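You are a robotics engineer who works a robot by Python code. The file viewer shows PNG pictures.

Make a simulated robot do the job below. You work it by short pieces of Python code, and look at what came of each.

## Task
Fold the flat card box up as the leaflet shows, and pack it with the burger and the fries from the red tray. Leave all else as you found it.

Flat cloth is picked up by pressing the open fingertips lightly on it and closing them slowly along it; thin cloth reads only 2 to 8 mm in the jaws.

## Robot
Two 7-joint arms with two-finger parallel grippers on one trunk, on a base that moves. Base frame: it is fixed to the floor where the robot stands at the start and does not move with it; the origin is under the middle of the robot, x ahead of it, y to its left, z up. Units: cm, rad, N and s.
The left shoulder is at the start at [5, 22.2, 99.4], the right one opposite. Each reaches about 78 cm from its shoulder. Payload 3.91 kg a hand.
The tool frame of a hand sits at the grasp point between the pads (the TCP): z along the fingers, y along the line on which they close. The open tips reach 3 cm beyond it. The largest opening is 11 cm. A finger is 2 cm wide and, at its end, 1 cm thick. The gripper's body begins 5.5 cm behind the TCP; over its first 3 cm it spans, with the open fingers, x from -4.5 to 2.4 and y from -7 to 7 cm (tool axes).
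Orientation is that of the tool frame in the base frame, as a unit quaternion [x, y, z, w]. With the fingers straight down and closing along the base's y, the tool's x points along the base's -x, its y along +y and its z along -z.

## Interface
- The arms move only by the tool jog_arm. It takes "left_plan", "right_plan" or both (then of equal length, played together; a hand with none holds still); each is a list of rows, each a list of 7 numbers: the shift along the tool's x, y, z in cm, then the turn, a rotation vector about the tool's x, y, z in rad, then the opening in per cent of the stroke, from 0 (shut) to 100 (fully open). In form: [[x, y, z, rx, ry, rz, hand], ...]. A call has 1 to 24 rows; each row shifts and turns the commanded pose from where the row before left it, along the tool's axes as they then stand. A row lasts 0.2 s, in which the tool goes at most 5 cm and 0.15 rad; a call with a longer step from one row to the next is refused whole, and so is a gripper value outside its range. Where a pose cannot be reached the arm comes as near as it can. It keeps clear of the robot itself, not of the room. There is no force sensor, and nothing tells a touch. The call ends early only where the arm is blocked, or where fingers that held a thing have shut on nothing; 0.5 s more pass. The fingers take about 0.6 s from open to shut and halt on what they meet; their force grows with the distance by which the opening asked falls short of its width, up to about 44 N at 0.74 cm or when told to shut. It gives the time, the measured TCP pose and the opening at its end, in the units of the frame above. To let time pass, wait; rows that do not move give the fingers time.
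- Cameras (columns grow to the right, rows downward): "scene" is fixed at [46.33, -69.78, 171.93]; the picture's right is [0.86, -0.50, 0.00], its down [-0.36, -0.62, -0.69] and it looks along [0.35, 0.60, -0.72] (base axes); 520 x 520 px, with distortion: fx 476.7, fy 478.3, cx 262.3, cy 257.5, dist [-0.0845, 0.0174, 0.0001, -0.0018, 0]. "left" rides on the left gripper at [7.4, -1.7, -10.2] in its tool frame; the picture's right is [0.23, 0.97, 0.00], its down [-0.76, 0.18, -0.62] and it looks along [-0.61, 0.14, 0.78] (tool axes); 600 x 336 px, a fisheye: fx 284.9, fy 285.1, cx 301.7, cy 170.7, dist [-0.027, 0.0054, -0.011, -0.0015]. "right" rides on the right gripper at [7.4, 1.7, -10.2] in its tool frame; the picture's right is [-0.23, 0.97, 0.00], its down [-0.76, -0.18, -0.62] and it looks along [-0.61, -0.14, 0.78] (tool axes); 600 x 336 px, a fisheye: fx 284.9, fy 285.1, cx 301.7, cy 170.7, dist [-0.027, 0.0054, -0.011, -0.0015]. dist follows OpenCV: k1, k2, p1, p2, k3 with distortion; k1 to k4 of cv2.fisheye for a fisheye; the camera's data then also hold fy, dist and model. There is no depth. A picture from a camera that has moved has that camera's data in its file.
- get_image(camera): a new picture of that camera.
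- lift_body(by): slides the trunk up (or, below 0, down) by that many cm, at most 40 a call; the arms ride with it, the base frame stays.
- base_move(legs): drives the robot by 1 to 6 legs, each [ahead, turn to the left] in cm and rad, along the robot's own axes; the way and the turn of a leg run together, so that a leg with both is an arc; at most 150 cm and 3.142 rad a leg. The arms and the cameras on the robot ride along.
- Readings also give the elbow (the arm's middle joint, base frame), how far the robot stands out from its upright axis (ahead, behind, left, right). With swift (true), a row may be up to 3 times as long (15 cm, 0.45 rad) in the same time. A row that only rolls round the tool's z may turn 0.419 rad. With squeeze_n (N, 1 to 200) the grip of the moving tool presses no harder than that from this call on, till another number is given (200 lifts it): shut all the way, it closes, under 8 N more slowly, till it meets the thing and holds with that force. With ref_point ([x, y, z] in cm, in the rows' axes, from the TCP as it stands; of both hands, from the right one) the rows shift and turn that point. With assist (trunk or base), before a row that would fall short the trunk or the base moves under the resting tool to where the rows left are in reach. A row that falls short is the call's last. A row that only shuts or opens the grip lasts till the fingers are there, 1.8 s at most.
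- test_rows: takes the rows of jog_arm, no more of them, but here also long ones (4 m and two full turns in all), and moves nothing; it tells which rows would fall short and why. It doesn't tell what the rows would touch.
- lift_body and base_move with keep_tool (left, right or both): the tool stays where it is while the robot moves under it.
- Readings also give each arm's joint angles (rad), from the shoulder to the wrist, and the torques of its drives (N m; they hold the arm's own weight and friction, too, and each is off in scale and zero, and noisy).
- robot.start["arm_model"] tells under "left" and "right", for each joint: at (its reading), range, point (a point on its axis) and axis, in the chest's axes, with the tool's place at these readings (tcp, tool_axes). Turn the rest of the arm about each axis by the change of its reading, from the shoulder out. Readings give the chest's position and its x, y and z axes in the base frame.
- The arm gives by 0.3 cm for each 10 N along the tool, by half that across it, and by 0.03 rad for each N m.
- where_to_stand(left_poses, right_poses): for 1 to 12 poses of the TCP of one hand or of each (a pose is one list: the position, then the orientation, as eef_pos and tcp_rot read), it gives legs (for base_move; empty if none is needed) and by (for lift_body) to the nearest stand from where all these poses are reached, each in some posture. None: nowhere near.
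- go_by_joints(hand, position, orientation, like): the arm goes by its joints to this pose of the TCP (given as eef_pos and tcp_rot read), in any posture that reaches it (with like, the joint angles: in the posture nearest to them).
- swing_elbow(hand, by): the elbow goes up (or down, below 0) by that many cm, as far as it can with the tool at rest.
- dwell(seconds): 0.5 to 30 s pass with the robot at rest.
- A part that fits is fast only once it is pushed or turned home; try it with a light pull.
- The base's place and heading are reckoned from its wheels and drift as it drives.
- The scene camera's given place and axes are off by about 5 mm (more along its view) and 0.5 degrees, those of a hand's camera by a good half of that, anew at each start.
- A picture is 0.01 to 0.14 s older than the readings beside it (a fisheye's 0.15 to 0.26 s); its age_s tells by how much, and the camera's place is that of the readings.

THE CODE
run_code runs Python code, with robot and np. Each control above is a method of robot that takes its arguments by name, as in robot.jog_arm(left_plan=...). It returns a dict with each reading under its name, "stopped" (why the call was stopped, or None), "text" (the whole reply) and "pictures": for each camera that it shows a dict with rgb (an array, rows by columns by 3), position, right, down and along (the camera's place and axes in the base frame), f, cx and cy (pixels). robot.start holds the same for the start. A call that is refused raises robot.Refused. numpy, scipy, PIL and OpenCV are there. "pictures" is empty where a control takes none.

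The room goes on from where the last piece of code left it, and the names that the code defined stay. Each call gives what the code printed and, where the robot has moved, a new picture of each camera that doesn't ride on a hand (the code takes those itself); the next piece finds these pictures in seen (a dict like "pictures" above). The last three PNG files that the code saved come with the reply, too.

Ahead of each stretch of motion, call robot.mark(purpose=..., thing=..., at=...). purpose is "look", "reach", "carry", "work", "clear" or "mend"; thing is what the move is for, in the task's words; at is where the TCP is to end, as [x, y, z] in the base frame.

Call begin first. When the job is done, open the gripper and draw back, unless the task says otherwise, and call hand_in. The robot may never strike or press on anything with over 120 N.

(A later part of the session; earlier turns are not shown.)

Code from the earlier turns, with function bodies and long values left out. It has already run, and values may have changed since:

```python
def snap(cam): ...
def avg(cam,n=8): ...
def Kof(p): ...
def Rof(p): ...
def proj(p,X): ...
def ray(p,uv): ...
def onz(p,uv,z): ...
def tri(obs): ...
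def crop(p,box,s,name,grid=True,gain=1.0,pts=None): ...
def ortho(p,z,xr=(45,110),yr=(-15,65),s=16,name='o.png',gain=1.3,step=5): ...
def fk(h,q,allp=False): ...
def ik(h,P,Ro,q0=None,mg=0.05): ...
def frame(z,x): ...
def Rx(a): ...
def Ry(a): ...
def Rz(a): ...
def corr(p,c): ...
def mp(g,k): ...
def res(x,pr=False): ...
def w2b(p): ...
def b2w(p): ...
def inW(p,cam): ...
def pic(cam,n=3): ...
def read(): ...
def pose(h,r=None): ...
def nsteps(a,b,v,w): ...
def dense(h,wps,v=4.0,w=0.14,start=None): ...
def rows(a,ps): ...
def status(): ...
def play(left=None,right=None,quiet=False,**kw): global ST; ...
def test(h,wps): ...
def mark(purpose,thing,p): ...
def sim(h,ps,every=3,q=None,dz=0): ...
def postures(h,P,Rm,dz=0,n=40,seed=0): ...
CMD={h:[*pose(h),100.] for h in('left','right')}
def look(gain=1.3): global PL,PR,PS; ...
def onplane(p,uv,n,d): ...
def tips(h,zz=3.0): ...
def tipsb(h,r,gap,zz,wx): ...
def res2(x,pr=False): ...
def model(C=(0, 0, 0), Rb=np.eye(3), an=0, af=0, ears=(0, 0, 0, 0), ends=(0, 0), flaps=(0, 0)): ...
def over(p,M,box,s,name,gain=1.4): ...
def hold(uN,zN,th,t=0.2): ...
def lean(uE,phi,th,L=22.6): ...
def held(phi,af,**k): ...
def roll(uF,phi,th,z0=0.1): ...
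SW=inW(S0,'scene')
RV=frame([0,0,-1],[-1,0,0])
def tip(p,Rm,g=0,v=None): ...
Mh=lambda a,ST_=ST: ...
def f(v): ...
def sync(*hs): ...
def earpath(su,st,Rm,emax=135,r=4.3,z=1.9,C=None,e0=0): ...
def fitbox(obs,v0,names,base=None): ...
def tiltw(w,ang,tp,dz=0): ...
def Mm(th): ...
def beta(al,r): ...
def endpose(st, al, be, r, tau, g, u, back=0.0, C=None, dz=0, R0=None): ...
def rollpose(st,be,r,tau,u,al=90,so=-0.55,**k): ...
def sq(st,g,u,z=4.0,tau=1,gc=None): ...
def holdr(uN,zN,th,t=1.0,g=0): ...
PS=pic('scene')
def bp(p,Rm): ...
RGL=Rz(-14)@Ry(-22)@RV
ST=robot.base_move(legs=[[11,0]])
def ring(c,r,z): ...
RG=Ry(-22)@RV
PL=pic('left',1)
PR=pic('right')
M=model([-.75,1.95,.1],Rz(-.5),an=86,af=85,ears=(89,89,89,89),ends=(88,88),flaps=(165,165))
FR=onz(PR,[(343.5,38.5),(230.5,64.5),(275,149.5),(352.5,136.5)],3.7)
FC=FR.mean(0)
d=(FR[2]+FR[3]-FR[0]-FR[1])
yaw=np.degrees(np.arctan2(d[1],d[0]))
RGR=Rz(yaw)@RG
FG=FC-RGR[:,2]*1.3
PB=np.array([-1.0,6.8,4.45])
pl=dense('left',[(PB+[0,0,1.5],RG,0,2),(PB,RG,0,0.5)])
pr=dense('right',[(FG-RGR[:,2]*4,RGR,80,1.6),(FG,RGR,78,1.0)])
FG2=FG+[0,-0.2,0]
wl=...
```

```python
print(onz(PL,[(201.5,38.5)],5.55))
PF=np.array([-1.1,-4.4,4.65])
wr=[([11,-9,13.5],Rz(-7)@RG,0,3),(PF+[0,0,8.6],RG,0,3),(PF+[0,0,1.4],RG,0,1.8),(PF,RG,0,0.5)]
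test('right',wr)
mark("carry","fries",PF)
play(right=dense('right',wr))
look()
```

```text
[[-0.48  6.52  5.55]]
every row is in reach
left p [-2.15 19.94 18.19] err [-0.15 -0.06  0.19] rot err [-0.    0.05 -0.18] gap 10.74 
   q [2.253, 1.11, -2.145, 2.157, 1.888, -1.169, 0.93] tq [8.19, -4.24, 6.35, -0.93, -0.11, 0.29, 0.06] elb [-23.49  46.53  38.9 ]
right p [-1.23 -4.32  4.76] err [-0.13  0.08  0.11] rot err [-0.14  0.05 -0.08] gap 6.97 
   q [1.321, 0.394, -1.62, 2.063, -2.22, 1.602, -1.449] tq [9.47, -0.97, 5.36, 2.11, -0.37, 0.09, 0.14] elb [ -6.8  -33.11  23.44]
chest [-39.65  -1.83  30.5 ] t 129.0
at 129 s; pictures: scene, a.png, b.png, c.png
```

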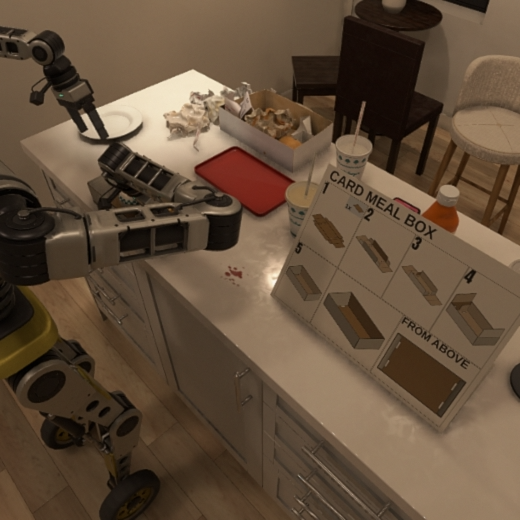

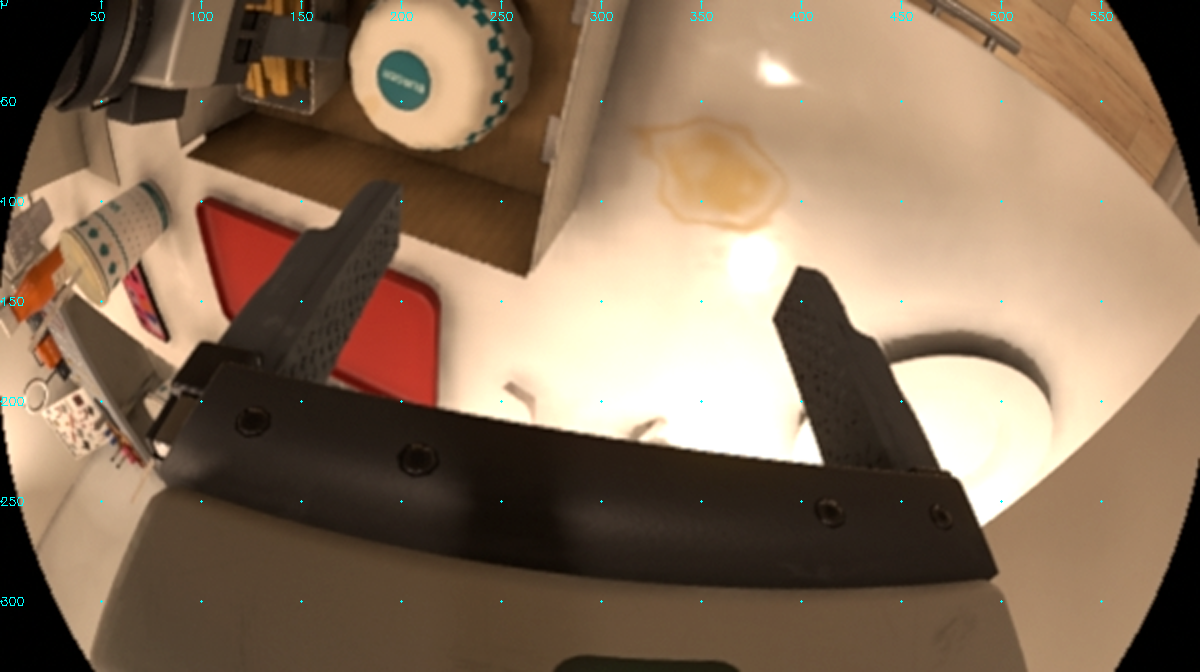

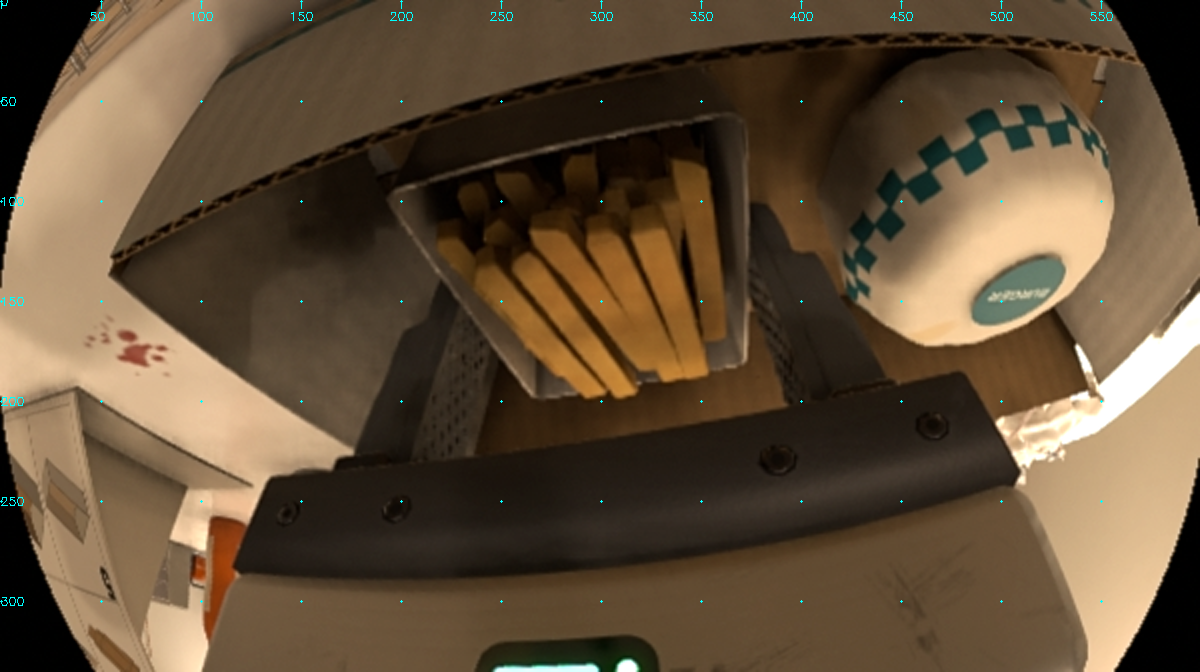

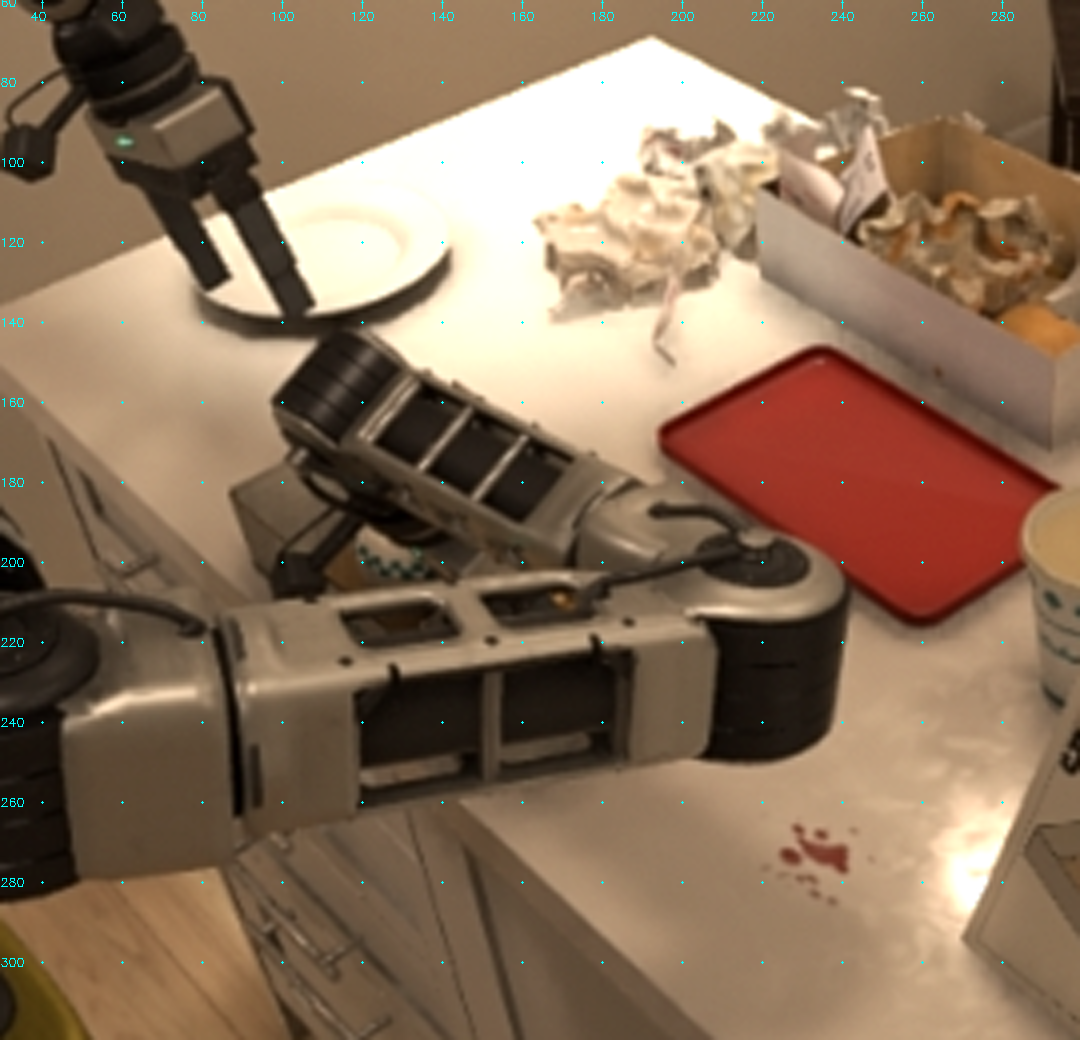

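```python
wr=[(PF,RG,74),(PF+[0,0,8],RG,74,2.5),([-3,-16,21],Rx(10)@Ry(-3)@RV,100,3.5)]
test('right',wr)
mark("clear","fries",wr[-1][0])
pr=dense('right',wr)
play(right=pr+[pr[-1]],squeeze_n=200)
look()
M=model([-.75,1.75,.1],Rz(-.5),an=86,af=85,ears=(89,89,89,89),ends=(88,88),flaps=(166,166))
crop(PR,(230,0,580,200),4,'b.png',gain=1.5)
print(onz(PS,[(194,168),(260,215)],1.2),onz(SW,[(193,167),(258,213)],1.2))
```

```text
every row is in reach
left p [-2.15 19.97 18.18] err [-0.15 -0.03  0.18] rot err [-0.    0.05 -0.18] gap 10.74 
   q [2.253, 1.11, -2.145, 2.157, 1.888, -1.169, 0.93] tq [8.5, -4.6, 5.99, -1.02, -0.11, 0.26, 0.07] elb [-23.49  46.53  38.9 ]
right p [ -2.92 -15.81  21.33] err [0.08 0.19 0.33] rot err [0.16 0.08 0.37] gap 10.97 
   q [1.501, 0.852, -1.138, 2.121, -1.408, 1.731, -1.834] tq [8.19, -0.07, 4.42, 0.05, 0.05, -0.1, 0.14] elb [-12.86 -44.71  30.06]
chest [-39.64  -1.81  30.5 ] t 131.8
[[ 17.9    6.21   1.2 ]
 [ 17.13 -20.05   1.2 ]] [[ 18.     6.76   1.2 ]
 [ 17.3  -19.18   1.2 ]]
at 132 s; pictures: scene, a.png, c.png, b.png
```

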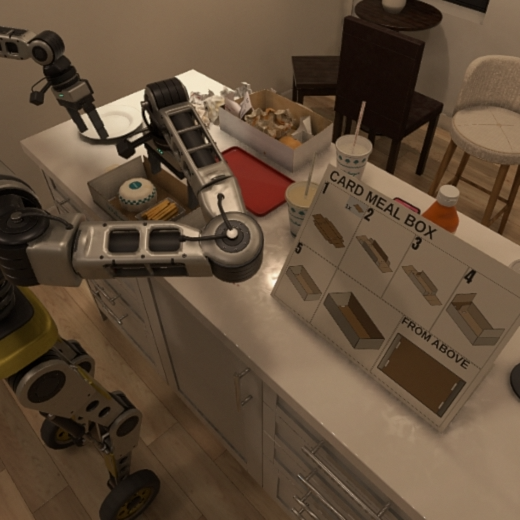

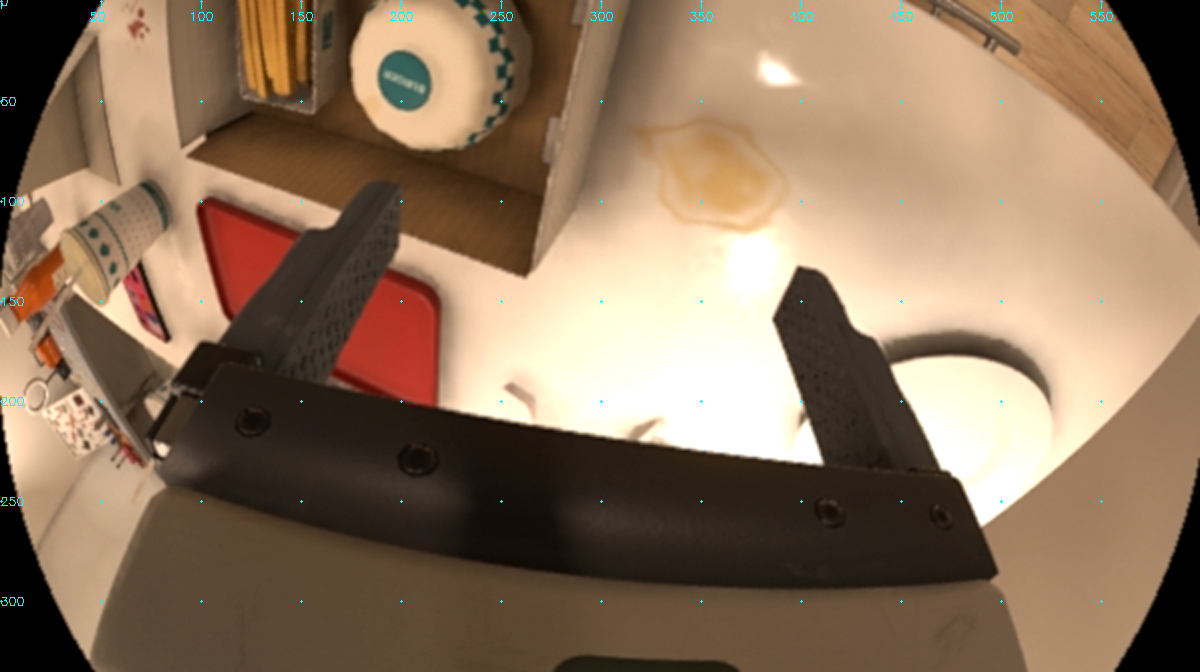

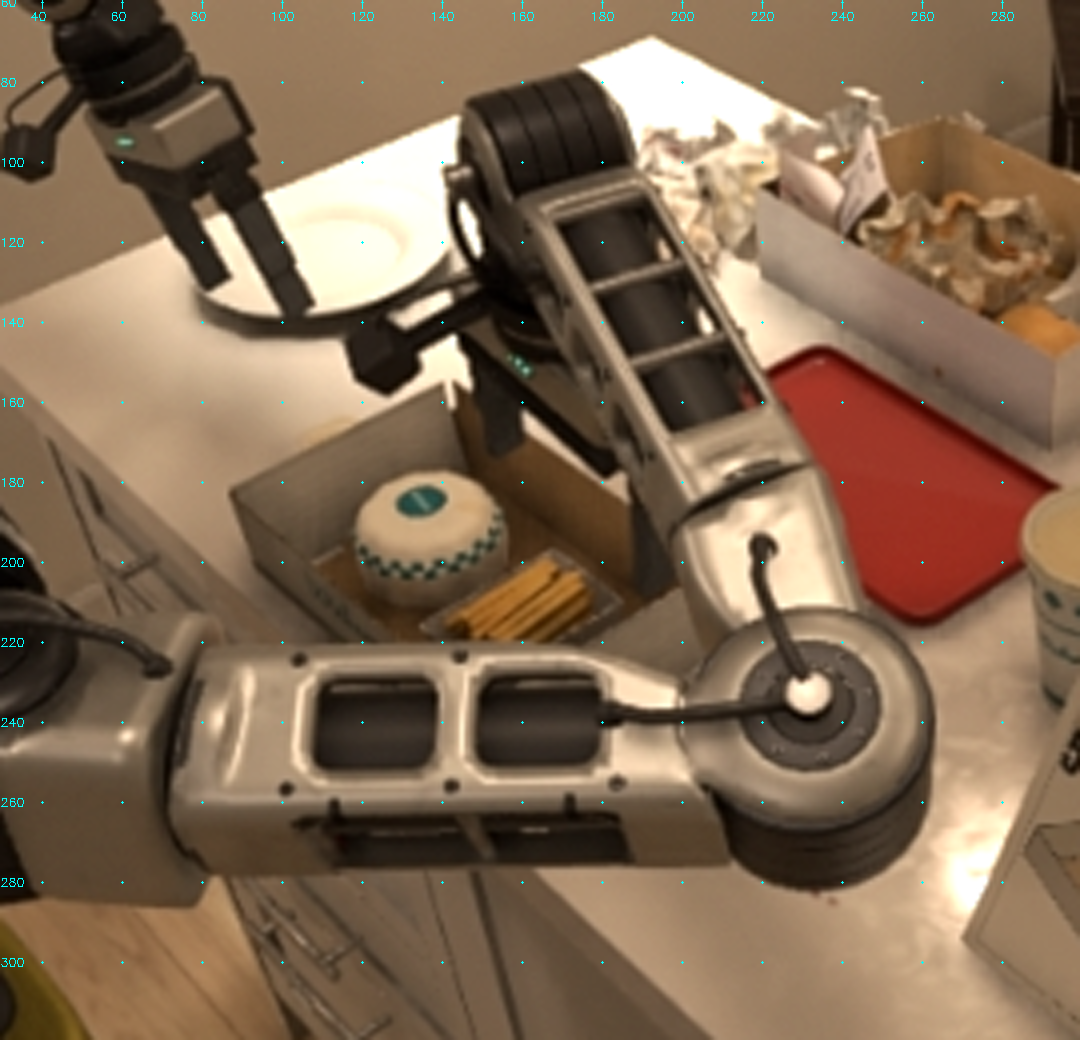

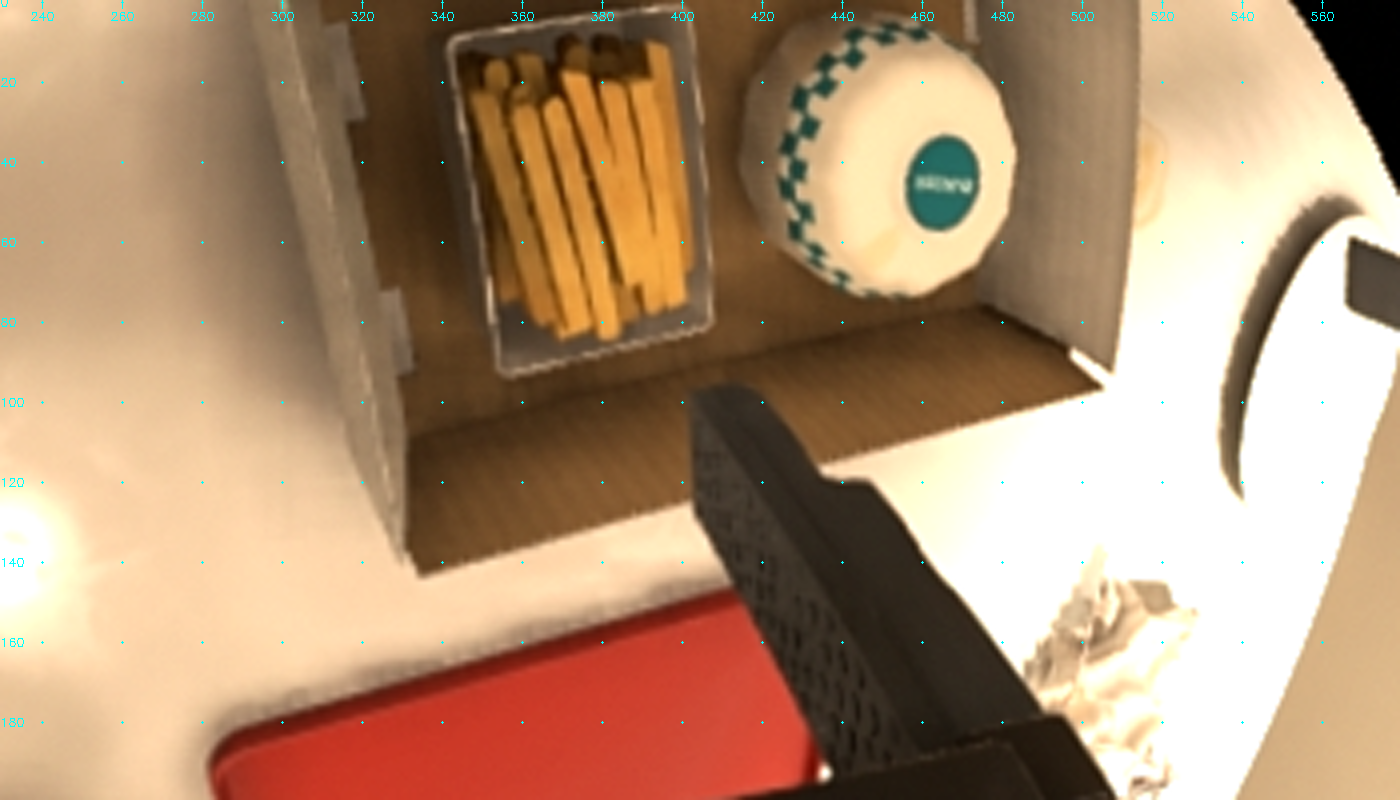

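```python
from PIL import Image
for c in ["scene","left","right"]:
    r = robot.get_image(camera=c)
    im = Image.fromarray(r["pictures"][c]["rgb"])
    im = im.resize((im.width*2, im.height*2), Image.LANCZOS)
    im.save(f"final_{c}.png")
print(r["text"][:1500])
```

```text
taken
at 132 s; pictures: final_scene.png, final_left.png, final_right.png
```

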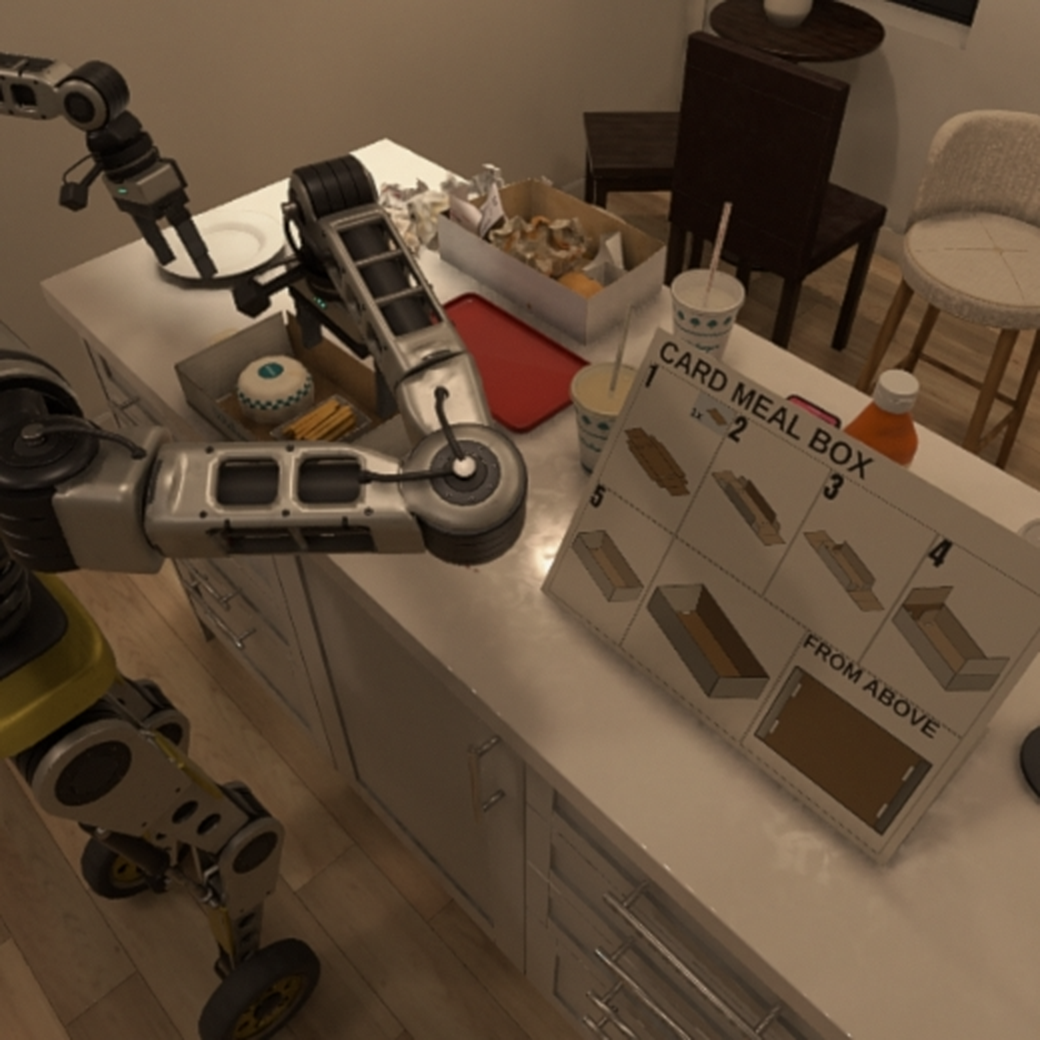

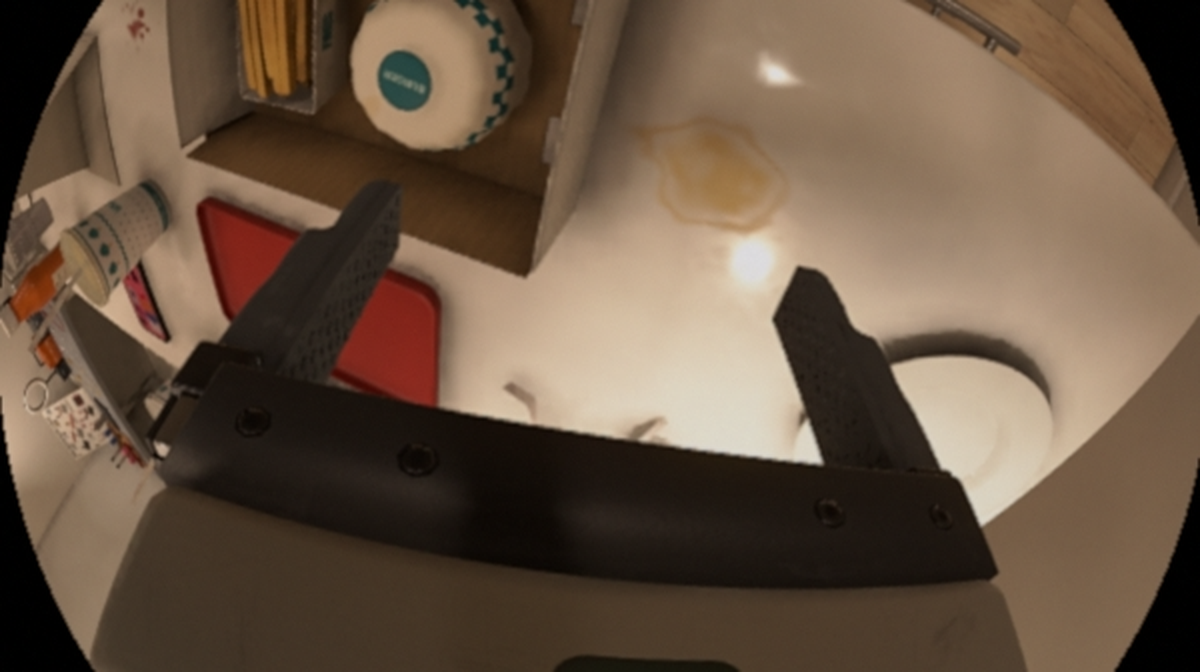

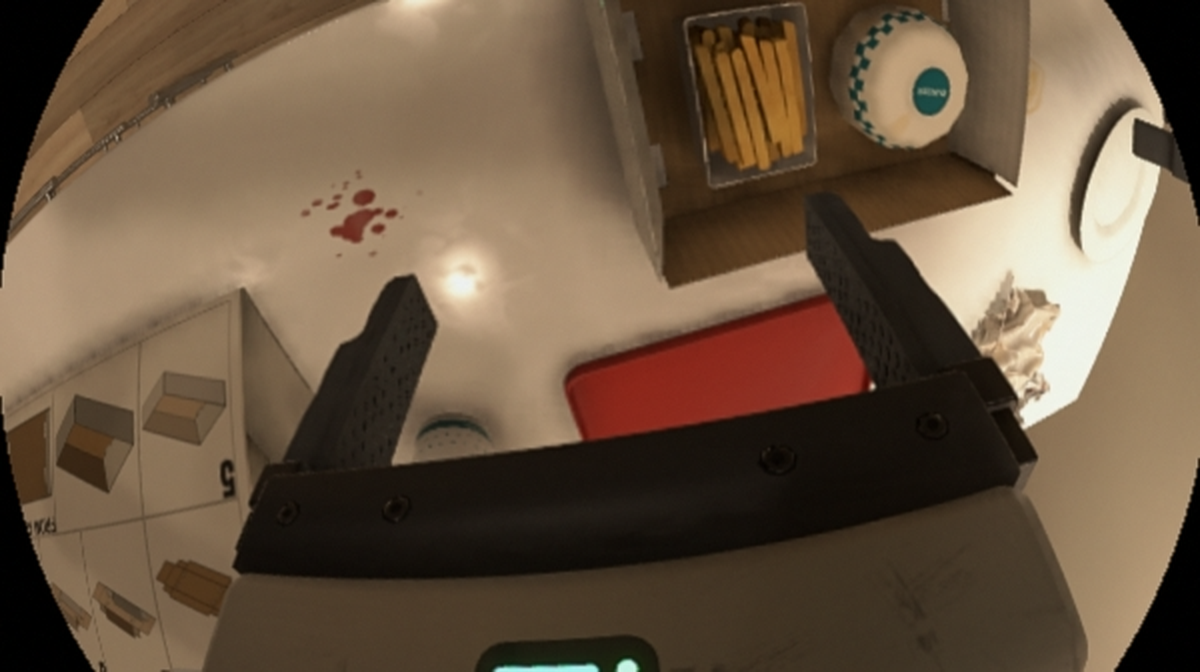

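Request:
hand_in()

```text
Handed in.
```

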